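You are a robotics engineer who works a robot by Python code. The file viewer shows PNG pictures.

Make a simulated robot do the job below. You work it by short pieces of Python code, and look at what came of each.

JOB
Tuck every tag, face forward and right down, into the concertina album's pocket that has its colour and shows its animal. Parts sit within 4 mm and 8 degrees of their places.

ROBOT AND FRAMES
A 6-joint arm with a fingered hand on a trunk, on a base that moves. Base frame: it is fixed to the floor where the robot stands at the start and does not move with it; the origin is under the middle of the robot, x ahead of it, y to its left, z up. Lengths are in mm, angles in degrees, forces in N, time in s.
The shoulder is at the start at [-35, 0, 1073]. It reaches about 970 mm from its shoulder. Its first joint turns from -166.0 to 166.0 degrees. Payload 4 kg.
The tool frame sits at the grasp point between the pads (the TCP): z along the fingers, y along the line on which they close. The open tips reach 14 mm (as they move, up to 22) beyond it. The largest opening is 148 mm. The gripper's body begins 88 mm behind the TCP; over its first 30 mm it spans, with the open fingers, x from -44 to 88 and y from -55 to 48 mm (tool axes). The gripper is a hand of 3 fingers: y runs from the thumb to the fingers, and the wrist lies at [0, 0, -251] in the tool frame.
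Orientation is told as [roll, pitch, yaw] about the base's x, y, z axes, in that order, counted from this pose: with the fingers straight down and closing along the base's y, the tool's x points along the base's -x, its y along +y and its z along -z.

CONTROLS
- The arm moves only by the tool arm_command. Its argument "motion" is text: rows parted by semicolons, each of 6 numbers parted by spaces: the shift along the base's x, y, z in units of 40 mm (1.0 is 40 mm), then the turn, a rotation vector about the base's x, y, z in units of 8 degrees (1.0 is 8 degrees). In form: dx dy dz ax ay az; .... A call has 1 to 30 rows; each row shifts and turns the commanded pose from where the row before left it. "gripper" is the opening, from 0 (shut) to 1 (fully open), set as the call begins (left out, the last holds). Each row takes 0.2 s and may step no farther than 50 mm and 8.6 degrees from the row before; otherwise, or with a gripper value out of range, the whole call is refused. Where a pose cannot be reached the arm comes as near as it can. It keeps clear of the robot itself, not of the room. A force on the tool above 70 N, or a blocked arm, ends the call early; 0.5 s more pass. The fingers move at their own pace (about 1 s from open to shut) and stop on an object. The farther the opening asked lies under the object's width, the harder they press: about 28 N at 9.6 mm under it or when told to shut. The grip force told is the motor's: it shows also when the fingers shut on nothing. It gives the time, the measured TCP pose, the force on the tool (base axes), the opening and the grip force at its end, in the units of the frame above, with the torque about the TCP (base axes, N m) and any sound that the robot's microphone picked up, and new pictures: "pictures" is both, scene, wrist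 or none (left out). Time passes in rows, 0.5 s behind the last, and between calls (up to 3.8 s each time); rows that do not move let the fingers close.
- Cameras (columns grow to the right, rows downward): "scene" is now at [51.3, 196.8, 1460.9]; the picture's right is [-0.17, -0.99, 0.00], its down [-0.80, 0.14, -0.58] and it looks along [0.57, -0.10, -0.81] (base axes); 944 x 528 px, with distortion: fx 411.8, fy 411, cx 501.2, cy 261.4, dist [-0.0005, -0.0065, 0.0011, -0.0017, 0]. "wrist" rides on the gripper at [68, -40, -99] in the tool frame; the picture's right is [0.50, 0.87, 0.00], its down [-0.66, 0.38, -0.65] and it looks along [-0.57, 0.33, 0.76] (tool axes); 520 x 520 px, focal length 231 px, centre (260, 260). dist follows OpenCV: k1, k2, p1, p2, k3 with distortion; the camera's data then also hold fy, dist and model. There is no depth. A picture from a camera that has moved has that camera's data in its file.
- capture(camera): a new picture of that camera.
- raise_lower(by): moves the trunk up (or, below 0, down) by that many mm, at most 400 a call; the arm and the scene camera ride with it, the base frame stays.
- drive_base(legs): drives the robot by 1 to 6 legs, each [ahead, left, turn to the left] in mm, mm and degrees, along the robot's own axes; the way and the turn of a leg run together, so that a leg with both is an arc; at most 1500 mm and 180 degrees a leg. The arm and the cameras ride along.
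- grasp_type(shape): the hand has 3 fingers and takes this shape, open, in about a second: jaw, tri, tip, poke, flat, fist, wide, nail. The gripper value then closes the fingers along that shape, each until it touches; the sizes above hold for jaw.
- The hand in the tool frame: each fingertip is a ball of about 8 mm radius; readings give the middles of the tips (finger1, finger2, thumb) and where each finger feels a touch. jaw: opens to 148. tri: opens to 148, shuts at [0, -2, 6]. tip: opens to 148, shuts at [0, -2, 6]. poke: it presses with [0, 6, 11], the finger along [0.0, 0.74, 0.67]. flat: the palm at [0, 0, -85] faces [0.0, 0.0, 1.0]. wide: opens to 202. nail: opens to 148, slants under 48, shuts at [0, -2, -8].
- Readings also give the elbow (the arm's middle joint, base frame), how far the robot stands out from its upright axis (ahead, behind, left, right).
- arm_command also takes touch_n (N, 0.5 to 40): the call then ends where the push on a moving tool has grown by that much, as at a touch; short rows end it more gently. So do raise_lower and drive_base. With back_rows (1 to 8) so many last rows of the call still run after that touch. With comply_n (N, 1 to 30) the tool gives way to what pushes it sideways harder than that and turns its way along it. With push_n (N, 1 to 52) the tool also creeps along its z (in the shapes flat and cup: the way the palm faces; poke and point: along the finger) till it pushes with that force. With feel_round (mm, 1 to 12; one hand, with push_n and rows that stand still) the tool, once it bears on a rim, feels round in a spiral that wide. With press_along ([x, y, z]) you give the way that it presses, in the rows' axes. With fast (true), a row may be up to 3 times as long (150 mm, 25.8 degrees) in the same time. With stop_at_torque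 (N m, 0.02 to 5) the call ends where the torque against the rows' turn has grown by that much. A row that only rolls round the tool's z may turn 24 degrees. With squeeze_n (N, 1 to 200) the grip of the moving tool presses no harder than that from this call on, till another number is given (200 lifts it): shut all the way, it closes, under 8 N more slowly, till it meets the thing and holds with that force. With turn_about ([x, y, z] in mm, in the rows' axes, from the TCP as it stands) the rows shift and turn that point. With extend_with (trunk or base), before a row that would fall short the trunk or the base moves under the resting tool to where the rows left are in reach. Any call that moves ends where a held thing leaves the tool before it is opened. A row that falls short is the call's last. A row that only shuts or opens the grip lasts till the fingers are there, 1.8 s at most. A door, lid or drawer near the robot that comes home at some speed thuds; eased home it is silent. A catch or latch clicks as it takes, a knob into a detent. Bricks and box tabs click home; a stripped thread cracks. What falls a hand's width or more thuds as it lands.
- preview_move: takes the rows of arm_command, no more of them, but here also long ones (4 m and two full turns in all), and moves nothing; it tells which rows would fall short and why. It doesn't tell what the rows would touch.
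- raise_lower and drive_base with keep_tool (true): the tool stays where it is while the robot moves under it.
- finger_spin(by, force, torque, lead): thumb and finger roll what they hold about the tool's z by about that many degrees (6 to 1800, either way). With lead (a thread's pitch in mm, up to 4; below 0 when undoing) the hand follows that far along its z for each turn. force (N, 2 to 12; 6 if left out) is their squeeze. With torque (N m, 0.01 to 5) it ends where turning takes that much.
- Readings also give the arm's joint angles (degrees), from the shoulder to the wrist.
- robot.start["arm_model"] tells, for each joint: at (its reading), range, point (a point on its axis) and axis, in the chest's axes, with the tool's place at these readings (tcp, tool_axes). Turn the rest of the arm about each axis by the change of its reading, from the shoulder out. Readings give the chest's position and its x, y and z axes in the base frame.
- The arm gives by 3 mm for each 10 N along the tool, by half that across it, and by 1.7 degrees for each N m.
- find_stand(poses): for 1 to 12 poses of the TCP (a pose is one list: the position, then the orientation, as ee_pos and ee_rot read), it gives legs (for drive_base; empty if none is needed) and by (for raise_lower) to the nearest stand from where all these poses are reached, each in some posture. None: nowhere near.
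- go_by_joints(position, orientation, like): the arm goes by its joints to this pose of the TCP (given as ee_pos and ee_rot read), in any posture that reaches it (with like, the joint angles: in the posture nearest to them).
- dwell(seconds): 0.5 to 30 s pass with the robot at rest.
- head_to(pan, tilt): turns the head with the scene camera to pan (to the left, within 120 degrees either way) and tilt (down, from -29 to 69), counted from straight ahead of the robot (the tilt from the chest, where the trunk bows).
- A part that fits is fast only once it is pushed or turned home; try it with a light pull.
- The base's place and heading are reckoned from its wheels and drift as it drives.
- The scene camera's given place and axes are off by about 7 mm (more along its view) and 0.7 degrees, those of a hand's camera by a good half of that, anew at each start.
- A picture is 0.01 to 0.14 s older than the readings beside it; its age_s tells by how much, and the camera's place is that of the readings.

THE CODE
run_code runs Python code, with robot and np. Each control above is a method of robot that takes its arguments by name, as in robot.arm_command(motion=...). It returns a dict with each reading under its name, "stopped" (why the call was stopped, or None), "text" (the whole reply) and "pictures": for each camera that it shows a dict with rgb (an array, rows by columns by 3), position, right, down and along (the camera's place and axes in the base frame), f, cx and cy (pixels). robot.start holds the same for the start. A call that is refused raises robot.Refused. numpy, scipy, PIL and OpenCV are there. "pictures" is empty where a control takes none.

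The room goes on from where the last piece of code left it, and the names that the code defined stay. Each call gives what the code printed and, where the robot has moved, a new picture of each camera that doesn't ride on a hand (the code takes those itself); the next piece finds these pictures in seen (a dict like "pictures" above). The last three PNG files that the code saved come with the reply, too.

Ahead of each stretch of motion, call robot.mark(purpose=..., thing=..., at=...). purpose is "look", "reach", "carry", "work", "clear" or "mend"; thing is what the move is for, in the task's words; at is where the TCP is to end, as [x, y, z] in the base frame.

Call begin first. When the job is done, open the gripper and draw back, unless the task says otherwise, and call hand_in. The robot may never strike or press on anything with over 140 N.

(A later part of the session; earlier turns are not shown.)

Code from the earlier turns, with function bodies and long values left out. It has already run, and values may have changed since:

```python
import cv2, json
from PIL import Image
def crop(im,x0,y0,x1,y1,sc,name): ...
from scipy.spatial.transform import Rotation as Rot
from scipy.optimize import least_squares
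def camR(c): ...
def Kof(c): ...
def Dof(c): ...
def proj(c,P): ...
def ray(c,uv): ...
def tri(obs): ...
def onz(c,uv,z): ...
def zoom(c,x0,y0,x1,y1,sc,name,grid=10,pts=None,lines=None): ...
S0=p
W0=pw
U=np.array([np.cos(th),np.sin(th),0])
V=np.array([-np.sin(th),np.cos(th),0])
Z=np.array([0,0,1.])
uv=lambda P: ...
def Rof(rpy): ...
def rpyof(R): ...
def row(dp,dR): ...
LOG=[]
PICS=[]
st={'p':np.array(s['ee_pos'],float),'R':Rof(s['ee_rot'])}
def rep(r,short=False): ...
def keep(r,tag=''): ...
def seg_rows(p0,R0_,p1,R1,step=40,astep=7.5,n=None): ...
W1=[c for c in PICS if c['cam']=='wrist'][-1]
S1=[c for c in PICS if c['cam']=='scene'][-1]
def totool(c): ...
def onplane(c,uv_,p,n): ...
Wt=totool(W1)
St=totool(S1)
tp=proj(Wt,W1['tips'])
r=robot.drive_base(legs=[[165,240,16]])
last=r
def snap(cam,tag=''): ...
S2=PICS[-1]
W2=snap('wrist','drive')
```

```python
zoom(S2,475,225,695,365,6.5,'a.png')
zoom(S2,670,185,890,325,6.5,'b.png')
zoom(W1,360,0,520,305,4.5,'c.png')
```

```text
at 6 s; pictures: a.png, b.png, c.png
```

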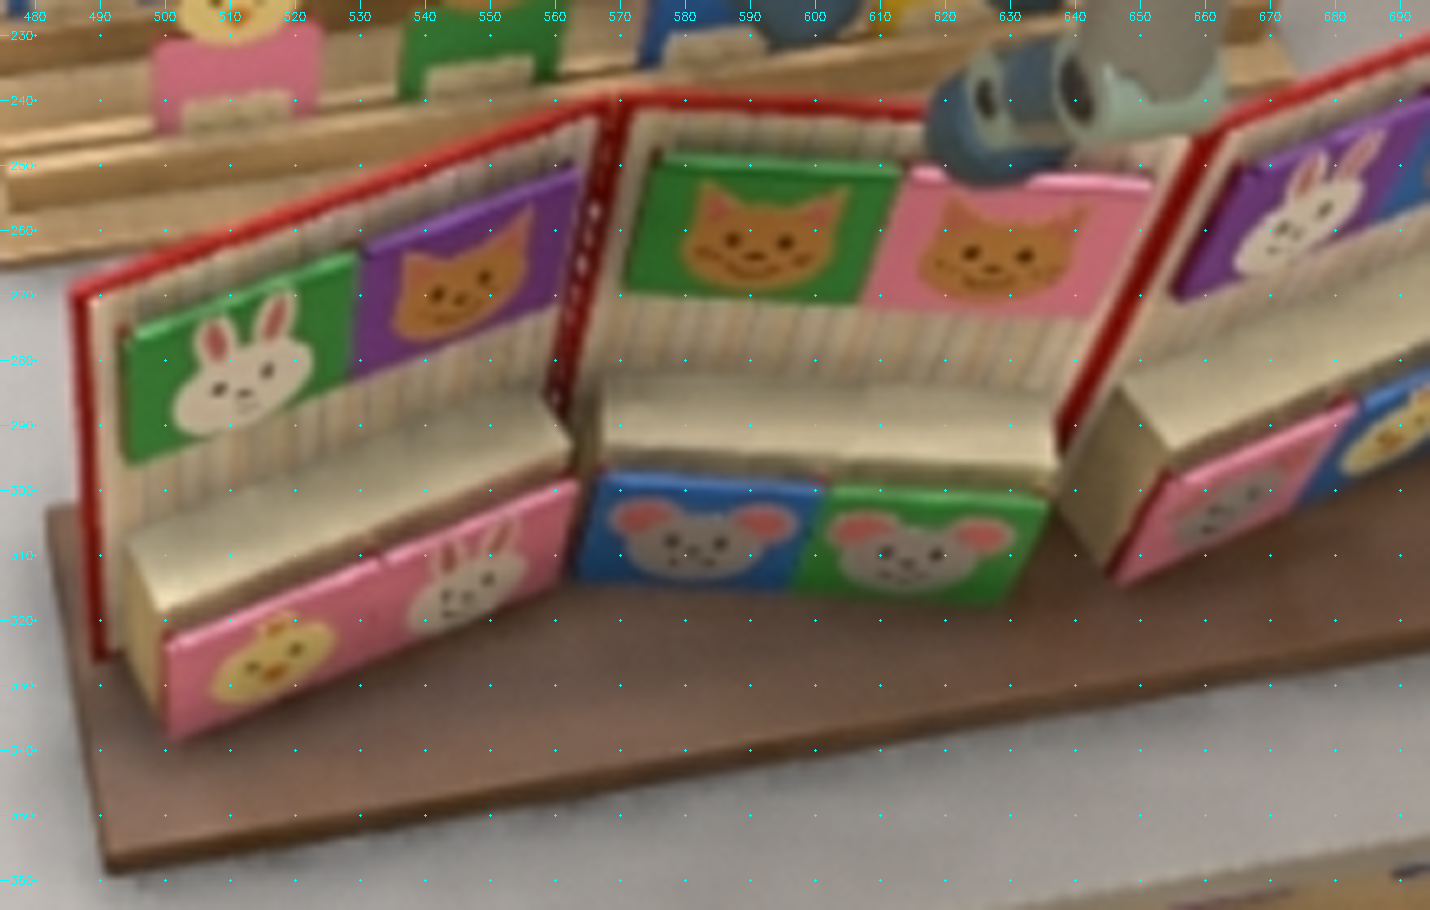

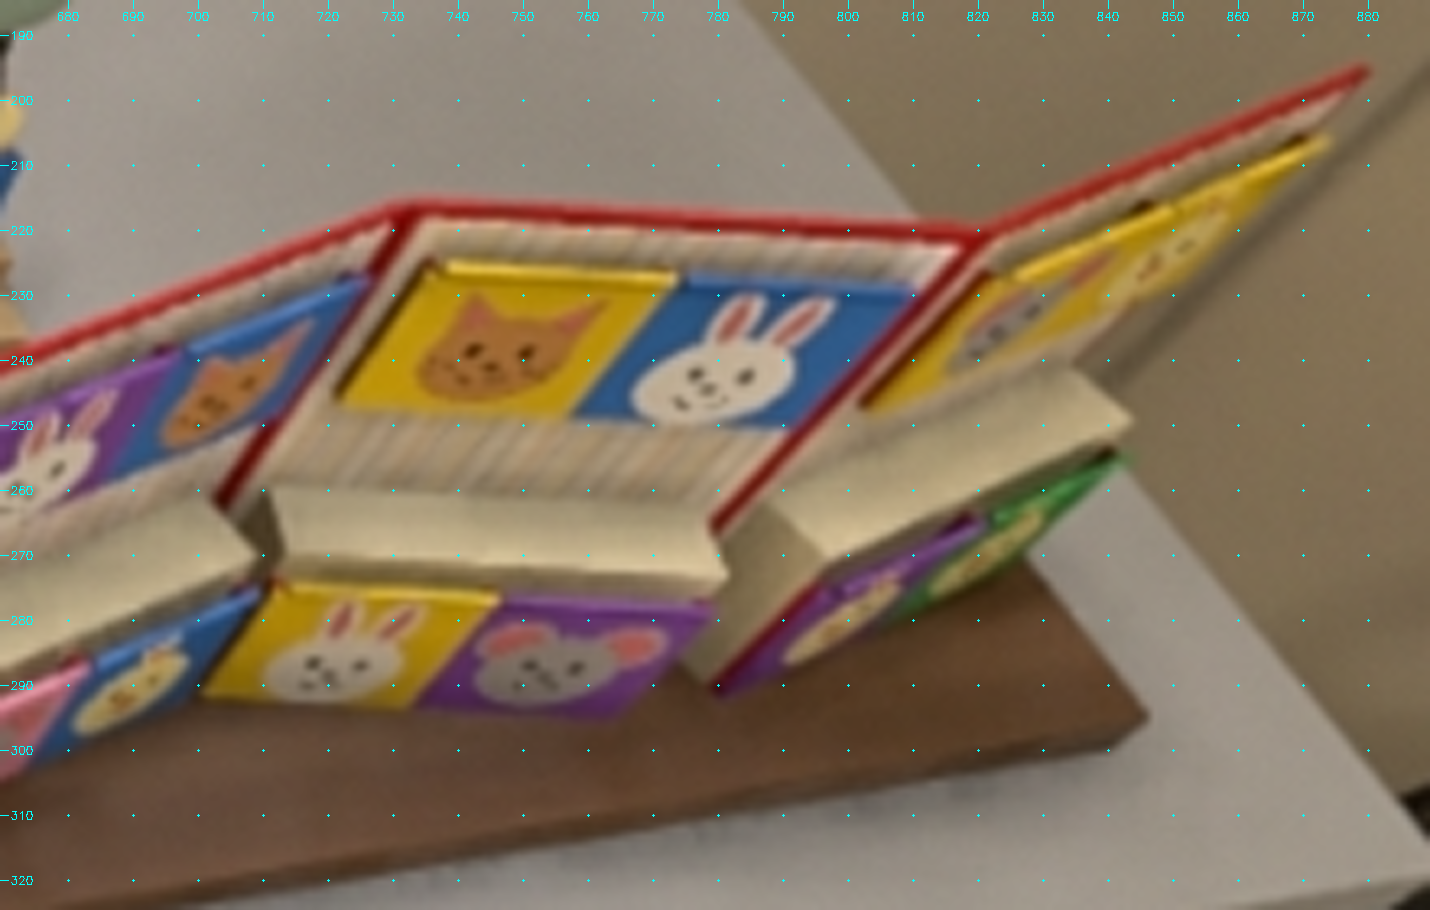

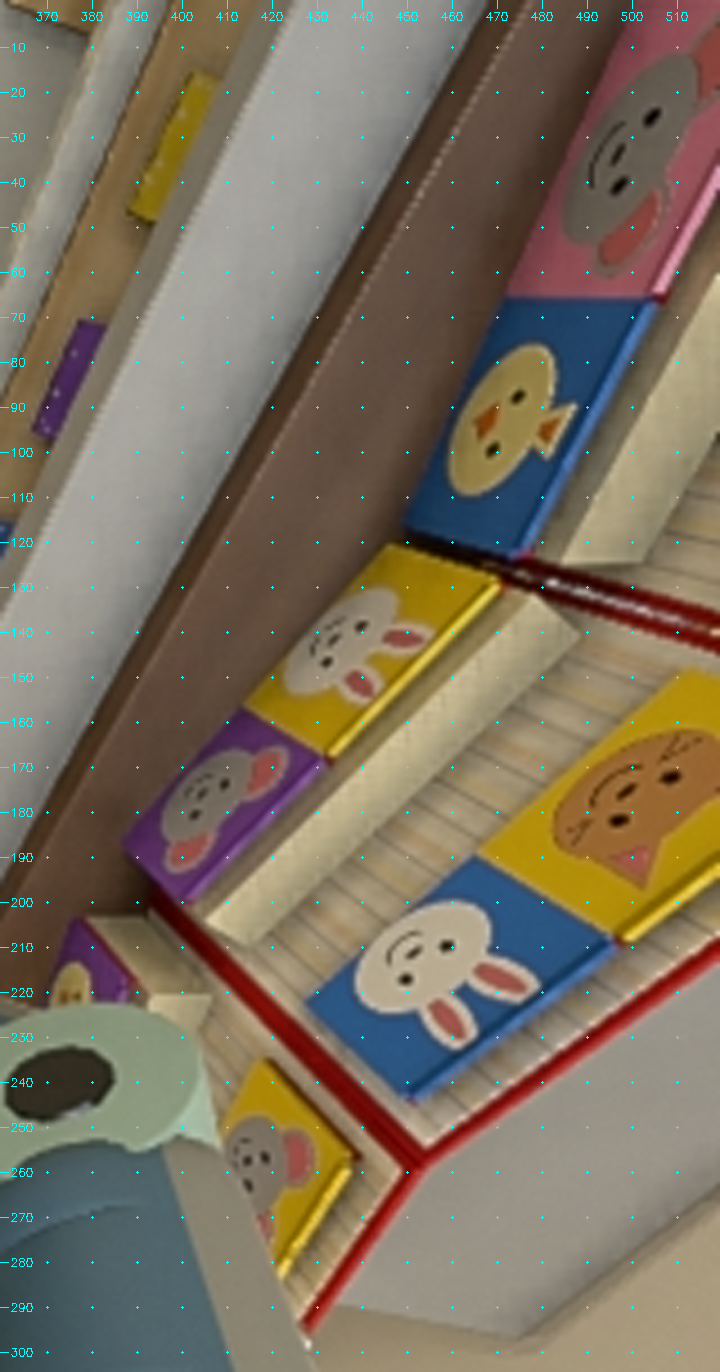

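```python
Q=np.array([U,V,Z])     # base -> shelf axes (u to the wall, v left, z up)
def shelfcam(c):
    d=dict(c); d['position']=Q@c['position']
    for k in ('right','down','along'): d[k]=Q@c[k]
    return d
def movecam(c,dt,dr):
    # shift dt (mm) and turn dr (deg) in the camera's own axes
    R=camR(c); d=dict(c); d['position']=c['position']+R.T@dt
    R2=Rot.from_rotvec(np.radians(dr)).as_matrix().T@R
    d['right'],d['down'],d['along']=R2; return d
def drift(c,x):
    Rz=Rot.from_euler('z',x[2],degrees=True).as_matrix(); d=dict(c); o=np.array([560,100,0.])
    d['position']=Rz@(c['position']-o)+o+np.array([x[0],x[1],0])
    for k in ('right','down','along'): d[k]=Rz@c[k]
    return d
CAM={'S0':S0,'W0':W0,'W1':W1,'S2':S2,'W2':W2}
G0=dict(Wp=65,Zt=996,bu=5,Wk=55,zub=927,zut=980,bb=21,Wb=56,zk=889,bl=26,zlb=828,zlt=878,lf=1.5,lh=2.5,Wl=53)
def local(g,name):
    k,sd=name[:-1],{'L':-1,'M':0,'R':1}[name[-1]]
    return {'top':(sd*g['Wp'],0,g['Zt']),'ub':(sd*g['Wk'],g['bu'],g['zub']),'lb':(sd*g['Wk'],g['bl'],g['zlb']),
            'kf':(sd*g['Wb'],g['bb'],g['zk']),'kb':(sd*g['Wb'],0,g['zk']),'ut':(sd*g['Wk'],g['bu'],g['zut']),'lt':(sd*g['Wk'],g['bl'],g['zlt']),
            'ul':(sd*g['Wl'],g['bu']+g['lf'],g['zut']+g['lh']),'ll':(sd*g['Wl'],g['bl']+g['lf'],g['zlt']+g['lh'])}[k]
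def pageaxes(pg):
    f=np.radians(pg[2]); n=np.array([-np.cos(f),-np.sin(f),0]); e=np.array([np.sin(f),-np.cos(f),0]); return np.array([pg[0],pg[1],0.]),e,n
def pagept(pg,l):
    o,e,n=pageaxes(pg); l=np.array(l,float); return o+l[...,:1]*e+l[...,1:2]*n+l[...,2:3]*Z
OBS=[ # cam,page,name,u,v
('W2',0,'topL',434.3,7),('W2',0,'ubL',378,33),('W2',0,'ubM',346.5,105.5),('W2',0,'ubR',322,159),('W2',0,'kfL',347.5,30),('W2',0,'kfR',303.3,146),('W2',0,'lbL',329,33.5),('W2',0,'lbR',294.5,133.5),
('W2',0,'ulL',404,25.7),('W2',0,'ulR',332,174.3),('W2',0,'llL',339.5,29.2),('W2',0,'llR',298,142.5),('W2',0,'kbR',319,151),
('W2',1,'lbL',292.5,137.5),('W2',1,'lbM',266,165),('W2',1,'lbR',243,188),('W2',1,'kfL',300,151.5),('W2',1,'kfR',244,206.5),('W2',1,'kbR',252,213.5),('W2',1,'ubL',313,171.7),('W2',1,'ubM',279.7,203),('W2',1,'ubR',252,228),('W2',1,'ulR',250,248.3),('W2',1,'llR',241.5,200),('W2',1,'kbL',310.5,163),
('S2',0,'topL',485.5,270),('S2',0,'ubL',494.3,296),('S2',0,'ubM',528.5,283.5),('S2',0,'lbL',501,338.5),('S2',0,'kfL',499,318.5),('S2',0,'kbL',494.5,307.5),('S2',0,'kfR',562.5,292.5),
('S2',1,'ubL',571,269.3),('S2',1,'ubM',606.5,271.5),('S2',1,'ubR',642,273.7),('S2',1,'lbL',563,314),('S2',1,'lbM',596,315.7),('S2',1,'lbR',629,317.7),('S2',1,'kfL',567.3,293),('S2',1,'kfR',637.3,296.7),
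('S2',2,'kfL',655,293.7),('S2',2,'kbL',647,283.7),('S2',2,'lbL',647,315),('S2',2,'ubL',656.5,271),('S2',2,'ubM',685.5,259.5),('S2',2,'kfR',709,269.5),
('S2',3,'ubL',721.5,247),('S2',3,'ubM',757,248.7),('S2',3,'lbL',700,291.7),('S2',3,'lbM',732,293.3),('S2',3,'lbR',764.5,295.3),('S2',3,'kfL',713.3,270),('S2',3,'kfR',781.7,273),('S2',3,'kbL',711,259.5),
('S2',4,'kfL',797,271),('S2',4,'kfR',843.7,249),('S2',4,'kbL',787,261),('S2',4,'kbR',834,241),('S2',4,'lbL',780.5,292.3),('S2',4,'topR',880.5,195.7),('S2',4,'ulR',874.7,206.3),('S2',4,'ubL',803,248),
('W1',2,'lbM',472,65.5),('W1',2,'lbR',449.5,116),('W1',2,'kfR',484.5,124.5),('W1',2,'kbR',502,124.3),('W1',3,'lbL',446.5,120.3),('W1',3,'lbM',414,157),('W1',3,'lbR',386.7,187),('W1',3,'kfL',477,131),('W1',3,'kfR',405,204),('W1',3,'kbL',488.5,139.3),('W1',3,'kbR',414.5,209.7),
('W1',3,'ubL',512,147.5),('W1',3,'ubM',465.3,189.7),('W1',3,'ubR',427.3,222),('W1',3,'ulR',450,243.3),('W1',4,'lbL',376.5,203.3),('W1',4,'ubL',418,235),('W1',4,'kbL',406,220.5),
('S0',0,'topL',212,267),('S0',0,'ubL',245.5,291.5),('S0',0,'ubM',280.3,272),('S0',0,'ubR',314.3,253.3),('S0',0,'lbL',280.5,332.3),('S0',0,'lbR',341.5,294.7),('S0',0,'kfL',262,313.3),
('S0',1,'ubL',325.5,249.5),('S0',1,'ubM',360,244),('S0',1,'ubR',394.7,238.3),('S0',1,'lbM',375.7,288.3),('S0',1,'lbR',407.3,282.5),('S0',1,'kfR',400.5,261),('S0',1,'kfL',332.5,272.5),
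('S0',2,'ubL',407.5,233),('S0',2,'ubM',434.5,217.5),('S0',2,'ubR',460,203),('S0',2,'lbL',425,275.7),('S0',2,'lbM',449,260),('S0',2,'kfL',417.5,254),('S0',2,'kfR',468.5,222.5),
('S0',3,'ubL',469.7,198.5),('S0',3,'ubM',500,194),('S0',3,'lbL',474.3,244.3),('S0',3,'lbM',503,239.3),('S0',3,'kfL',472.5,220.7),('S0',3,'ubR',530.5,189),('S0',3,'lbR',531,234.5),
('S0',4,'lbL',544.5,228),('S0',4,'lbM',564.5,214.7),('S0',4,'kfL',543.5,205.5),('S0',4,'kfR',585,180),('S0',4,'topR',589,127.5),('S0',4,'ubL',540,185),
('W0',0,'lbL',383,254.5),('W0',0,'lbR',335.7,255),('W0',0,'ubR',345.5,293),('W0',0,'ubM',372.5,293),('W0',0,'kfL',392,273),('W0',0,'kfR',341.5,274),
('W0',1,'ubR',295,275.5),('W0',1,'ubM',317.5,284.3),('W0',1,'ubL',338,292.5),('W0',1,'lbR',295,237.5),('W0',1,'kfR',294,256),
('W0',2,'ubL',284,273),('W0',2,'ubM',255.7,273),('W0',2,'ubR',227.3,273.3),('W0',2,'lbL',281.5,234.5),('W0',2,'lbM',256,234.5),('W0',2,'lbR',230.5,234.5),('W0',2,'kfL',283.5,253),('W0',2,'kfR',229.3,253.3),
('W0',3,'ubR',162,252.3),('W0',3,'ubM',191.7,262),('W0',3,'ubL',218.5,271),('W0',3,'lbR',179.5,214.5),('W0',3,'lbM',205.7,224.7),('W0',3,'lbL',230,234),('W0',3,'kfR',171.5,231.5),
('W0',4,'lbL',164.5,211),('W0',4,'lbM',136,211),('W0',4,'lbR',107.5,211),('W0',4,'ubL',150.5,249.3),('W0',4,'kfL',155,229),('W0',4,'kfR',97.5,229.5),
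]
PG0=np.array([[585,326,14],[588,197,-14],[588,70,14],[590,-57,-14],[590,-185,14.]])
gk=list(G0); ck=list(CAM)
def unpack(x):
    g=dict(zip(gk,x[:len(gk)])); i=len(gk); pg=x[i:i+15].reshape(5,3); i+=15
    bs=x[i:i+6]; bw=x[i+6:i+12]; dr=x[i+12:i+15]; nz=x[i+15:].reshape(-1,6); cams={}
    for j,k in enumerate(ck):
        b=(bs if k[0]=='S' else bw)+nz[j]; c=movecam(shelfcam(CAM[k]),b[:3],b[3:])
        cams[k]=drift(c,dr) if k in('S0','W0','W1') else c
    return g,pg,bs,bw,dr,nz,cams
def res(x):
    g,pg,bs,bw,dr,nz,cams=unpack(x)
    r=[(proj(cams[c],pagept(pg[i],local(g,n)))[0]-[u,v])/0.45 for c,i,n,u,v in OBS]
    return np.r_[np.ravel(r),bs/[4,4,6,.5,.5,.5],bw/[2.5,2.5,3,.3,.3,.3],dr/[5,5,.5],(nz/[.5,.5,.5,.12,.12,.12]).ravel(),(np.array([g[k]-G0[k] for k in gk]))/10]
x0=np.r_[[G0[k] for k in gk],PG0.ravel(),np.zeros(15+6*len(ck))]
sol=least_squares(res,x0,loss='soft_l1',f_scale=2)
G,PG,BS,BW,DR,NZ,CAMS=unpack(sol.x)
print({k:round(v,1) for k,v in G.items()}); print(PG); print('bs',BS,'bw',BW,'dr',DR); print(NZ)
rr=res(sol.x)[:2*len(OBS)].reshape(-1,2)*.45; print('rms',np.sqrt((rr**2).mean()))
for o,e in zip(OBS,rr):
    if np.abs(e).max()>1.0: print(o,e)
cov=np.linalg.inv(sol.jac.T@sol.jac); print('sd',np.sqrt(np.diag(cov))[:45])
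```

```text
{'Wp': np.float64(64.3), 'Zt': np.float64(1001.5), 'bu': np.float64(4.7), 'Wk': np.float64(55.3), 'zub': np.float64(935.0), 'zut': np.float64(980.6), 'bb': np.float64(21.4), 'Wb': np.float64(55.6), 'zk': np.float64(893.8), 'bl': np.float64(27.4), 'zlb': np.float64(835.4), 'zlt': np.float64(881.2), 'lf': np.float64(1.7), 'lh': np.float64(6.4), 'Wl': np.float64(54.6)}
[[ 580.53  319.28   14.42]
 [ 581.18  193.05  -13.81]
 [ 582.16   66.34   14.94]
 [ 582.64  -59.68  -13.44]
 [ 583.98 -186.34   13.96]]
bs [-0.05  2.99  3.85  0.54 -0.1   0.16] bw [ 2.24  1.38  3.14 -0.04  0.01 -0.03] dr [-3.24 -5.17 -0.25]
[[ 0.03  0.07  0.06 -0.02 -0.    0.01]
 [ 0.06  0.11 -0.12 -0.08  0.   -0.02]
 [-0.01 -0.03  0.17  0.   -0.09 -0.02]
 [-0.03 -0.02 -0.03  0.05 -0.   -0.  ]
 [ 0.03 -0.03  0.04  0.07  0.09  0.03]]
rms 0.5004489587472573
('W2', 1, 'kbR', 252, 213.5) [2.18 1.54]
('W2', 1, 'ubM', 279.7, 203) [ 0.03 -1.14]
('S2', 3, 'lbL', 700, 291.7) [ 1.15 -0.06]
('W1', 4, 'kbL', 406, 220.5) [ 1.47 -0.46]
('S0', 2, 'ubR', 460, 203) [ 0.58 -1.4 ]
('S0', 4, 'kfL', 543.5, 205.5) [1.03 0.68]
('W0', 1, 'kfR', 294, 256) [ 2.7 -0.4]
('W0', 3, 'ubL', 218.5, 271) [1.06 0.76]
('W0', 4, 'lbR', 107.5, 211) [2.58 0.1 ]
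('W0', 4, 'kfR', 97.5, 229.5) [-1.38 -0.22]
sd [0.67 2.95 0.32 0.52 3.31 5.95 0.34 0.52 3.57 0.44 3.98 6.14 0.43 6.3  0.57 1.59 1.27 0.3  1.66 1.44 0.32 1.94 2.24 0.35 2.33 3.26 0.35 2.78 4.35
 0.35 1.81 2.29 3.96 0.18 0.18 0.22 1.14 1.7  2.02 0.11 0.18 0.2  2.32 2.97 0.15]
at 6 s; pictures: none, as the robot has not moved
```

```python
zoom(S2,460,145,680,275,6.5,'a.png')
zoom(W2,265,235,365,325,10,'b.png')
c=CAMS
print('chick eyes',tri([(c['W2'],(423,167.3)),(c['S0'],(275,221.7))]),tri([(c['W2'],(415,175.2)),(c['S0'],(282,219.7))]))
print('bmouse eyes',tri([(c['W2'],(472.2,163.7)),(c['S0'],(250.3,209.2))]),tri([(c['W2'],(463.3,171.5)),(c['S0'],(257.1,207.3))]))
print('yrabbit eyes',tri([(c['W2'],(423.2,206.5)),(c['S0'],(291.2,196.7))]),tri([(c['W2'],(416,212.6)),(c['S0'],(297.9,195))]))
print('gcat eyes',tri([(c['W2'],(380,209.3)),(c['S0'],(316,208.6))]),tri([(c['W2'],(373.7,215.3)),(c['S0'],(322.6,206.7))]))
print('gmouse eyes',tri([(c['W2'],(467,203.5)),(c['S0'],(267.3,185.4))]),tri([(c['W2'],(459.2,209.7)),(c['S0'],(273.7,183.7))]))
print('brabbit eyes',tri([(c['W2'],(511.8,200.5)),(c['S0'],(244,174.5))]),tri([(c['W2'],(502.8,207)),(c['S0'],(250.5,172.8))]))
print('ycat eyes',tri([(c['W2'],(463,235.5)),(c['S0'],(282,163.7))]),tri([(c['W2'],(455.7,240.6)),(c['S0'],(288.4,161.8))]))
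```

```text
chick eyes (array([728.54, 320.71, 898.42]), [array([-0.1,  0.3]), array([-0.1,  0.2])]) (array([729.1 , 308.58, 897.59]), [array([-0. ,  0.1]), array([-0.,  0.])])
bmouse eyes (array([781.41, 357.21, 898.32]), [array([-0.1,  0.3]), array([-0.1,  0.2])]) (array([782.57, 345.53, 897.04]), [array([-0. ,  0.1]), array([-0.1,  0.1])])
yrabbit eyes (array([784.05, 284.02, 895.84]), [array([0. , 0.2]), array([-0.1,  0.2])]) (array([784.41, 271.78, 894.94]), [array([0. , 0.1]), array([-0.,  0.])])
gcat eyes (array([728.78, 247.58, 898.18]), [array([0. , 0.2]), array([-0. ,  0.1])]) (array([728.47, 235.5 , 898.13]), [array([0. , 0.1]), array([-0.,  0.])])
gmouse eyes (array([838.58, 320.98, 894.48]), [array([0. , 0.2]), array([-0.1,  0.2])]) (array([838.96, 309.03, 893.99]), [array([0. , 0.1]), array([-0. ,  0.1])])
brabbit eyes (array([889.57, 357.82, 896.5 ]), [array([0.1, 0.2]), array([-0. ,  0.2])]) (array([889.6 , 345.54, 896.33]), [array([0. , 0.1]), array([-0. ,  0.1])])
ycat eyes (array([889.11, 284.41, 896.8 ]), [array([0. , 0.1]), array([0. , 0.1])]) (array([890.27, 271.91, 895.91]), [array([0.1, 0.2]), array([0. , 0.2])])
at 6 s; pictures: a.png, b.png
```

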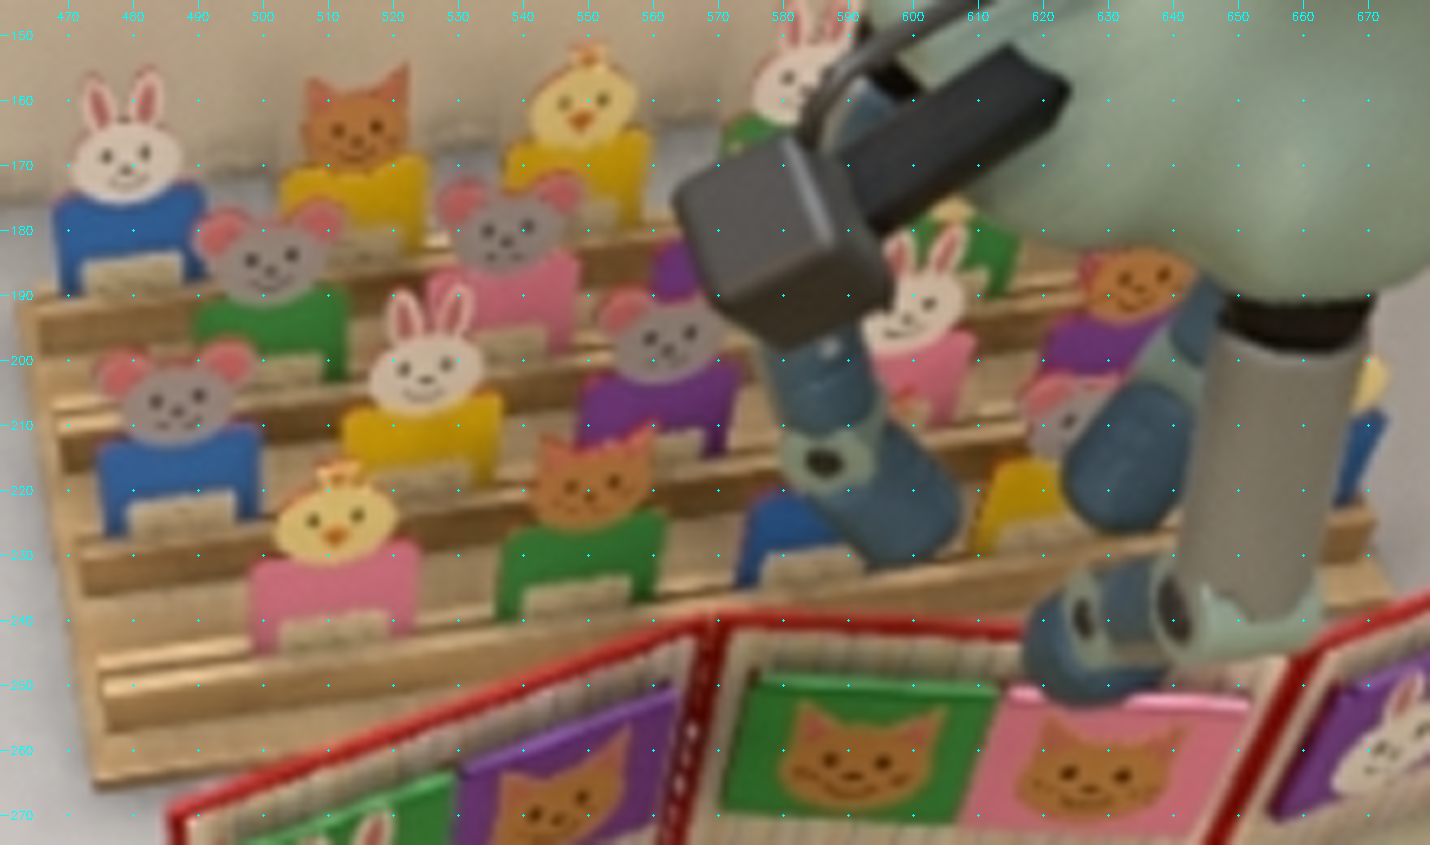

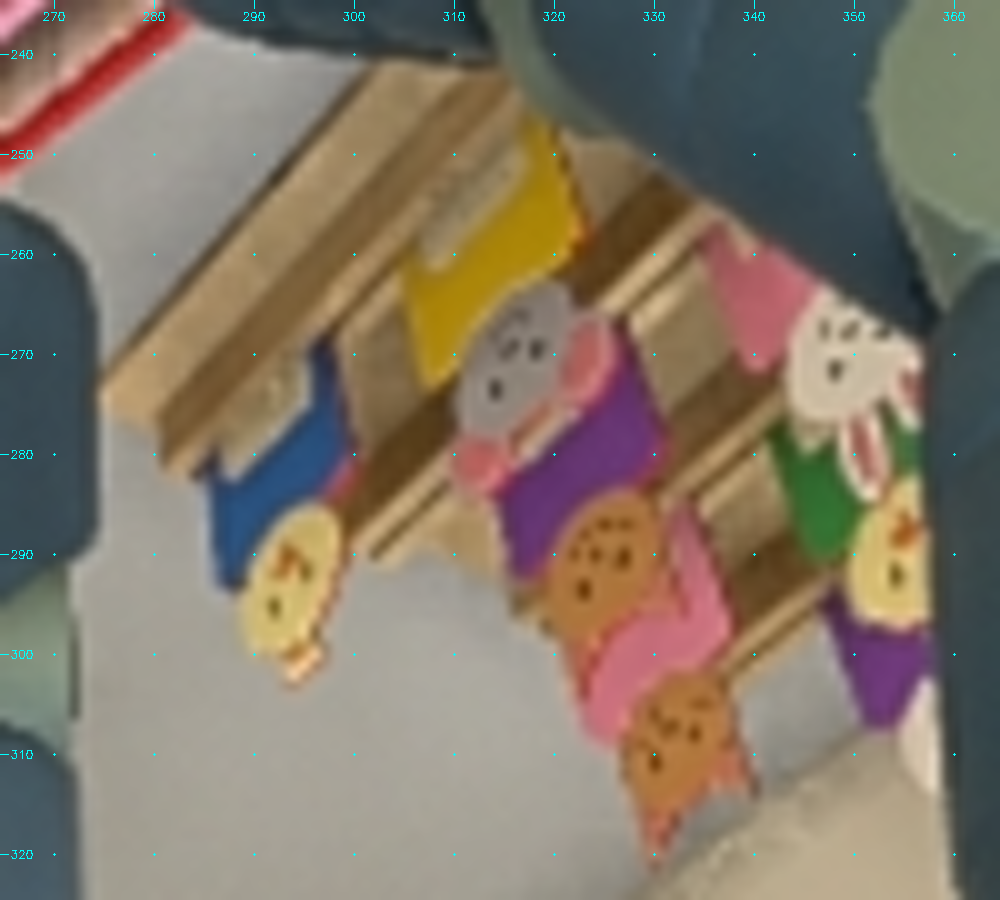

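```python
def rectify(c,o,ea,ez,ar,zr,sc=8):
    a=np.arange(ar[0],ar[1],1/sc); z=np.arange(zr[1],zr[0],-1/sc); A,Zz=np.meshgrid(a,z)
    P=np.array(o,float)+A[...,None]*ea+Zz[...,None]*ez
    q=proj(c,P.reshape(-1,3)).reshape(A.shape+(2,)).astype(np.float32)
    return cv2.remap(c['rgb'],q[...,0],q[...,1],cv2.INTER_CUBIC)
def gridded(im,ar,zr,sc,stp=10):
    im=im.copy()
    for a in range(int(np.ceil(ar[0]/stp)*stp),int(ar[1]),stp):
        for z in range(int(np.ceil(zr[0]/stp)*stp),int(zr[1]),stp):
            cv2.circle(im,(int((a-ar[0])*sc),int((zr[1]-z)*sc)),1,(0,255,255),-1)
            if a==int(np.ceil(ar[0]/stp)*stp): cv2.putText(im,str(z),(0,int((zr[1]-z)*sc)),0,.35,(0,255,255),1)
        cv2.putText(im,str(a),(int((a-ar[0])*sc)-6,12),0,.35,(0,255,255),1)
    return im
EV=np.array([0,-1.,0]); 
ims=[gridded(rectify(CAMS['W2'],[u_,v_,0],EV,Z,(-32,32),(820,935),6),(-32,32),(820,935),6) for u_,v_ in [(728.8,314.6),(782,351.4),(784.2,277.9),(728.6,241.5)]]
Image.fromarray(np.hstack(ims)).save('a.png')
for W in (W0,W1,W2):
    print(W['position'],np.round(camR(W),4).tolist())
print(S0['position'],S1['position'])
```

```text
[ 259.4   72.2 1262.5] [[-0.501, 0.8654, 0.0005], [0.6553, 0.379, 0.6534], [0.5652, 0.3277, -0.7571]]
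[ 282.8   86.3 1219.6] [[0.8659, 0.5002, 0.0004], [0.38, -0.6582, 0.6499], [0.3253, -0.5626, -0.76]]
[ 376.7  424.  1219.6] [[0.69, 0.7238, -0.0006], [0.5497, -0.5234, 0.651], [0.4709, -0.4496, -0.7591]]
[  51.3  196.8 1460.9] [  51.3  196.8 1460.9]
at 6 s; pictures: a.png
```

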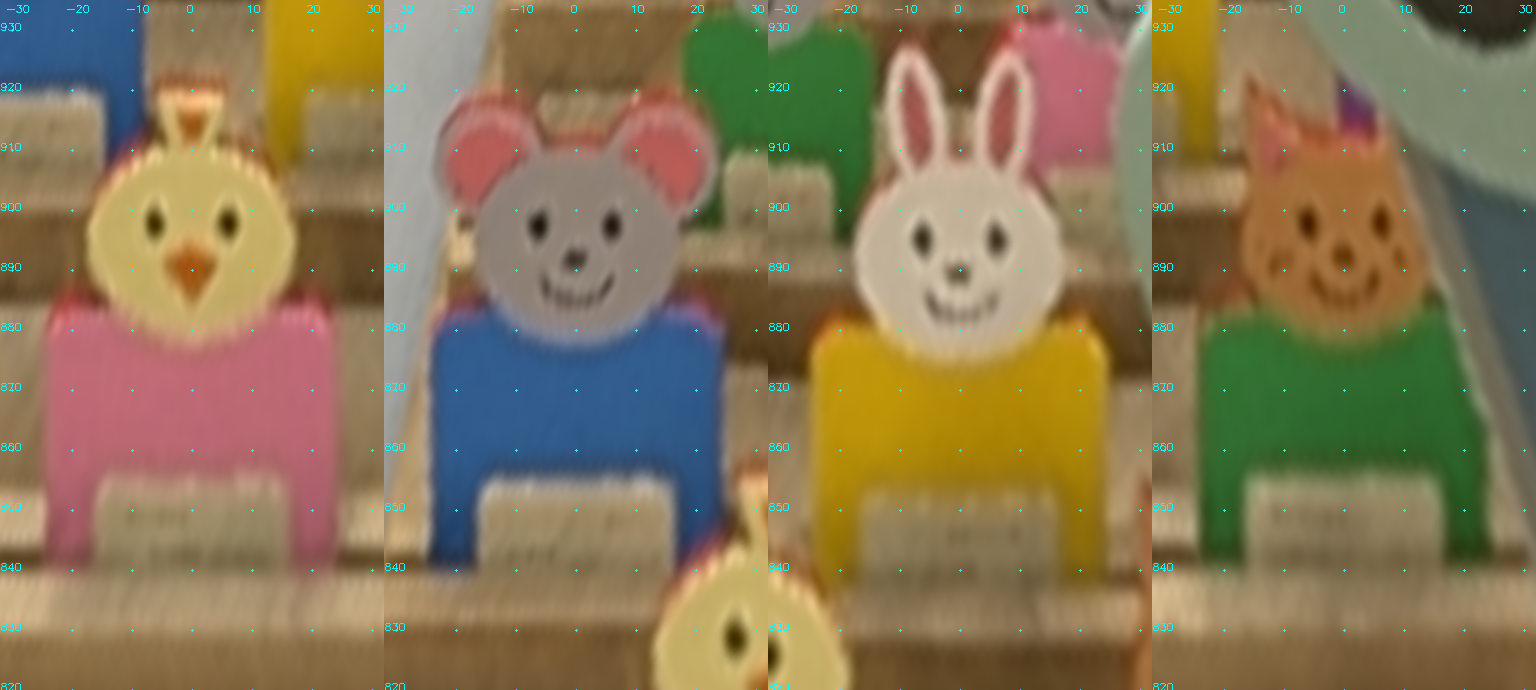

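```python
from scipy.interpolate import CubicSpline, PchipInterpolator
# nominal camera mount in the tool frame
MP=np.array([68,-40,-99.]); a_=np.array([-.5653,.3277,.7571]); r_=np.array([.501,.8654,0]); r_/=np.linalg.norm(r_); a_-=r_*(a_@r_); a_/=np.linalg.norm(a_); MR=np.array([r_,np.cross(a_,r_),a_])
def handfromcam(c):
    R=camR(c).T@MR; return c['position']-R@MP,R
def Rtool(phi=0,tilt=0,roll=0):
    # shelf axes: tool y along the heading phi (toward the wall), fingers tipped forward by tilt
    B=np.array([[0,1,0],[1,0,0],[0,0,-1.]]).T
    return Rot.from_euler('z',phi,degrees=True).as_matrix()@Rot.from_euler('y',-tilt,degrees=True).as_matrix()@Rot.from_euler('x',roll,degrees=True).as_matrix()@B
def angs(R):
    B=np.array([[0,1,0],[1,0,0],[0,0,-1.]]).T; a=Rot.from_matrix(R@B.T).as_euler('ZYX',degrees=True); return np.array([a[0],-a[1],a[2]])
def meas(r): return Q@np.array(r['ee_pos']),Q@Rof(r['ee_rot'])
def path(wps,v=38,w=7,acc=14,start=None):
    # smooth path through waypoints [(p,R)], eased at both ends; returns the poses after each row
    p0,R0_=start or (st['p'],st['R'])
    Ps=np.array([p0]+[np.array(a,float) for a,_ in wps]); Rv=np.array([np.zeros(3)]+[Rot.from_matrix(b@R0_.T).as_rotvec(degrees=True) for _,b in wps])
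    X=np.c_[Ps,Rv*v/w]; d=np.r_[0,np.cumsum(np.maximum(np.linalg.norm(np.diff(Ps,axis=0),axis=1),np.linalg.norm(np.diff(Rv,axis=0),axis=1)*v/w)+1e-6)]
    f=PchipInterpolator(d,X); t=np.linspace(0,d[-1],600); Y=f(t); dY=np.diff(Y,axis=0)
    L=np.r_[0,np.cumsum(np.maximum(np.linalg.norm(dY[:,:3],axis=1),np.linalg.norm(dY[:,3:],axis=1)))]
    n=1
    while True:
        k=np.arange(n); sp=np.minimum(v,np.minimum((k+.8)*acc,(n-k-.3)*acc))
        if sp.sum()>=L[-1]: break
        n+=1
    S=np.cumsum(sp)/sp.sum()*L[-1]; Y=f(np.interp(S,L,t))
    return [(y[:3],Rot.from_rotvec(y[3:]*w/v,degrees=True).as_matrix()@R0_) for y in Y]
def torows(poses,start=None):
    p,R=start or (st['p'],st['R']); out=[]
    for a,b in poses:
        out.append(row(Q.T@(a-p),Q.T@(b@R.T)@Q)); p,R=a,b
    return ';'.join(out)
def run(poses,tag='',pictures='wrist',quiet=False,**kw):
    global last
    r=robot.arm_command(motion=torows(poses),pictures=pictures,**kw); last=r; n0=len(PICS); keep(r,tag)
    st['p'],st['R']=poses[-1]
    for c in PICS[n0:]: c['cmd']=(st['p'].copy(),st['R'].copy()); c['stopped']=r['stopped']
    p,R=meas(r); LOG[-1]['cmd']=(st['p'].copy(),st['R'].copy()); LOG[-1]['tag']=tag
    print('[%s] t %.1f n%d cmd'%(tag,r['time'],len(poses)),st['p'],angs(st['R']),'read-cmd',p-st['p'],angs(R)-angs(st['R']),'F',Q@r['ft_force'],'T',Q@r['ft_torque'],'open',r['opening'],'gf',r['gripper_force'],'STOP' if r['stopped'] else '',r['stopped'] or '')
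    for c in PICS[n0:]:
        if c['cam']=='wrist':
            a,b=handfromcam(shelfcam(c)); print('     cam-cmd',a-st['p'],angs(b)-angs(st['R']),'pic',[i for i,x in enumerate(PICS) if x is c])
    if not quiet:
        for l in r['text'].split('\n'):
            if not l.startswith(('time','ee_','ft_','opening','gripper_force','shape','elbow','stands','chest axes','head','trunk','joints allow')): print('    ',l)
    return r
def lastpic(cam='wrist'): return [c for c in PICS if c['cam']==cam][-1]
def cal(c):
    b=BS if c.get('cam','scene' if 'dist' in c else 'wrist')=='scene' else BW
    return movecam(shelfcam(c),b[:3],b[3:])
def basept(p): return [float(round(x,1)) for x in Q.T@np.array(p,float)]
for W in (W0,W1,W2): a,b=handfromcam(W); print(a,rpyof(b))
st['p'],st['R']=handfromcam(shelfcam(W2)); print(st['p'],angs(st['R']),meas(last)[0],angs(meas(last)[1]))
ps=path([([660,290,1065],Rtool()),([725,314.6,975],Rtool())])
print(np.array([a for a,b in ps])); print(robot.preview_move(motion=torows(ps))['text'])
robot.mark(purpose='reach',thing='pink chick tag',at=basept([732,314.6,900]))
r=run(ps,'above pink chick',pictures='both')
W3=lastpic(); zoom(W3,0,0,520,520,2.5,'a.png',grid=0)
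```

```text
[ 327.37  112.24 1163.5 ] [0.02 0.01 0.  ]
[ 322.54   18.67 1120.24] [ -0.11   0.24 -90.05]
[ 433.91  370.13 1120.36] [ -0.12   0.13 -73.7 ]
[ 519.13  236.19 1120.36] [ 0.3  -0.12  0.13] [ 517.91  237.44 1119.8 ] [ 0.4 -0.2  0.2]
[[ 528.83  239.9  1119.39]
 [ 550.48  248.19 1115.75]
 [ 582.39  260.41 1106.6 ]
 [ 613.09  272.13 1093.48]
 [ 642.32  283.28 1076.95]
 [ 669.71  293.69 1057.15]
 [ 692.52  302.34 1031.59]
 [ 711.1   309.37 1002.54]
 [ 721.17  313.16  983.16]
 [ 725.    314.6   975.  ]]
every row is in reach
fingertips at the last pose, as now bent (base frame): [[614.0, 523.0, 968.0], [623.0, 490.0, 968.0], [589.0, 497.0, 968.0]]
[above pink chick] t 8.0 n10 cmd [725.  314.6 975. ] [-0. -0.  0.] read-cmd [-1.92  0.92 -2.6 ] [-0.1 -0.1 -0.2] F [ 0.11 -0.34 -0.8 ] T [ 0.02 -0.01 -0.01] open 26.7 gf 0.1  
     cam-cmd [-0.64  2.25 -2.15] [-0.08 -0.05 -0.07] pic [5]
     fingertips: [[18.2, 9.5, 5.7], [-17.6, 10.1, 5.7], [0.1, -20.3, 5.3]]
     joint angles: [-10.4, 26.1, 0.0, 82.7, -2.0, 61.8, 11.4]
     robot x, y, heading: [124.7, 263.2, 16.3]
     chest position: [66.4, 245.5, 1077.0]
at 8 s; pictures: scene, a.png
```

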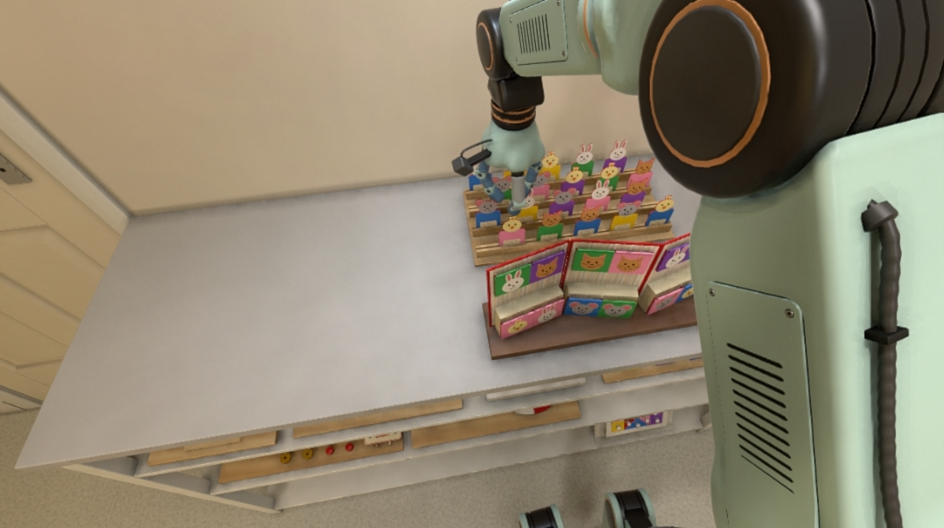

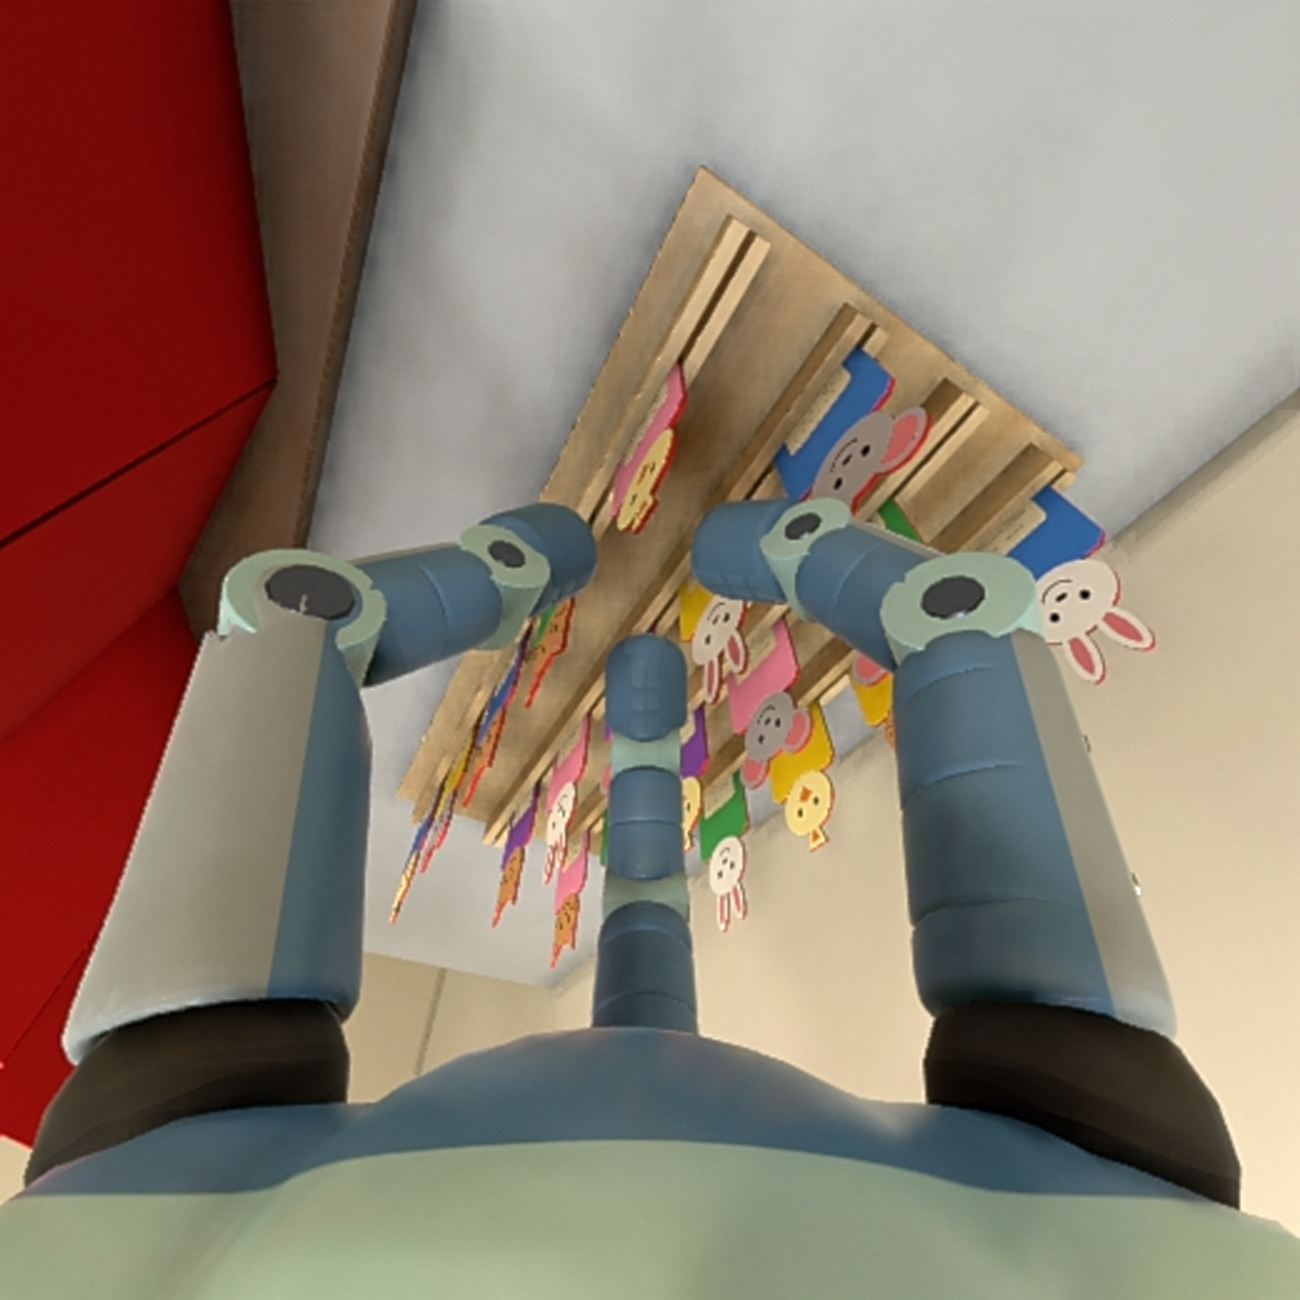

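```python
S3=lastpic('scene'); print(S2['position'],S3['position'],np.round(camR(S3)-camR(S2),4).tolist())
def shift(a,b,box):
    x0,y0,x1,y1=box; g=lambda im:cv2.cvtColor(im[y0:y1,x0:x1],cv2.COLOR_RGB2GRAY).astype(np.float32)
    M=np.eye(2,3,dtype=np.float32); _,M=cv2.findTransformECC(g(a['rgb']),g(b['rgb']),M,cv2.MOTION_TRANSLATION); return M[:,2]
print(shift(S2,S3,(480,275,680,360)),shift(S2,S3,(130,400,480,500)),shift(S0,S1,(220,200,450,350)))
zoom(W3,210,60,400,230,7,'a.png')
zoom(W3,260,200,470,390,6.5,'b.png')
zoom(S3,460,130,680,275,6.5,'c.png')
```

```text
[ 122.4  465.9 1461. ] [ 123.   467.  1460.9] [[0.0002, 0.0, 0.0004], [-0.0002, -0.0005, 0.0004], [-0.0003, -0.0002, -0.0003]]
[0.51 0.28] [0.21 0.11] [ 0.01 -0.03]
at 8 s; pictures: a.png, b.png, c.png
```

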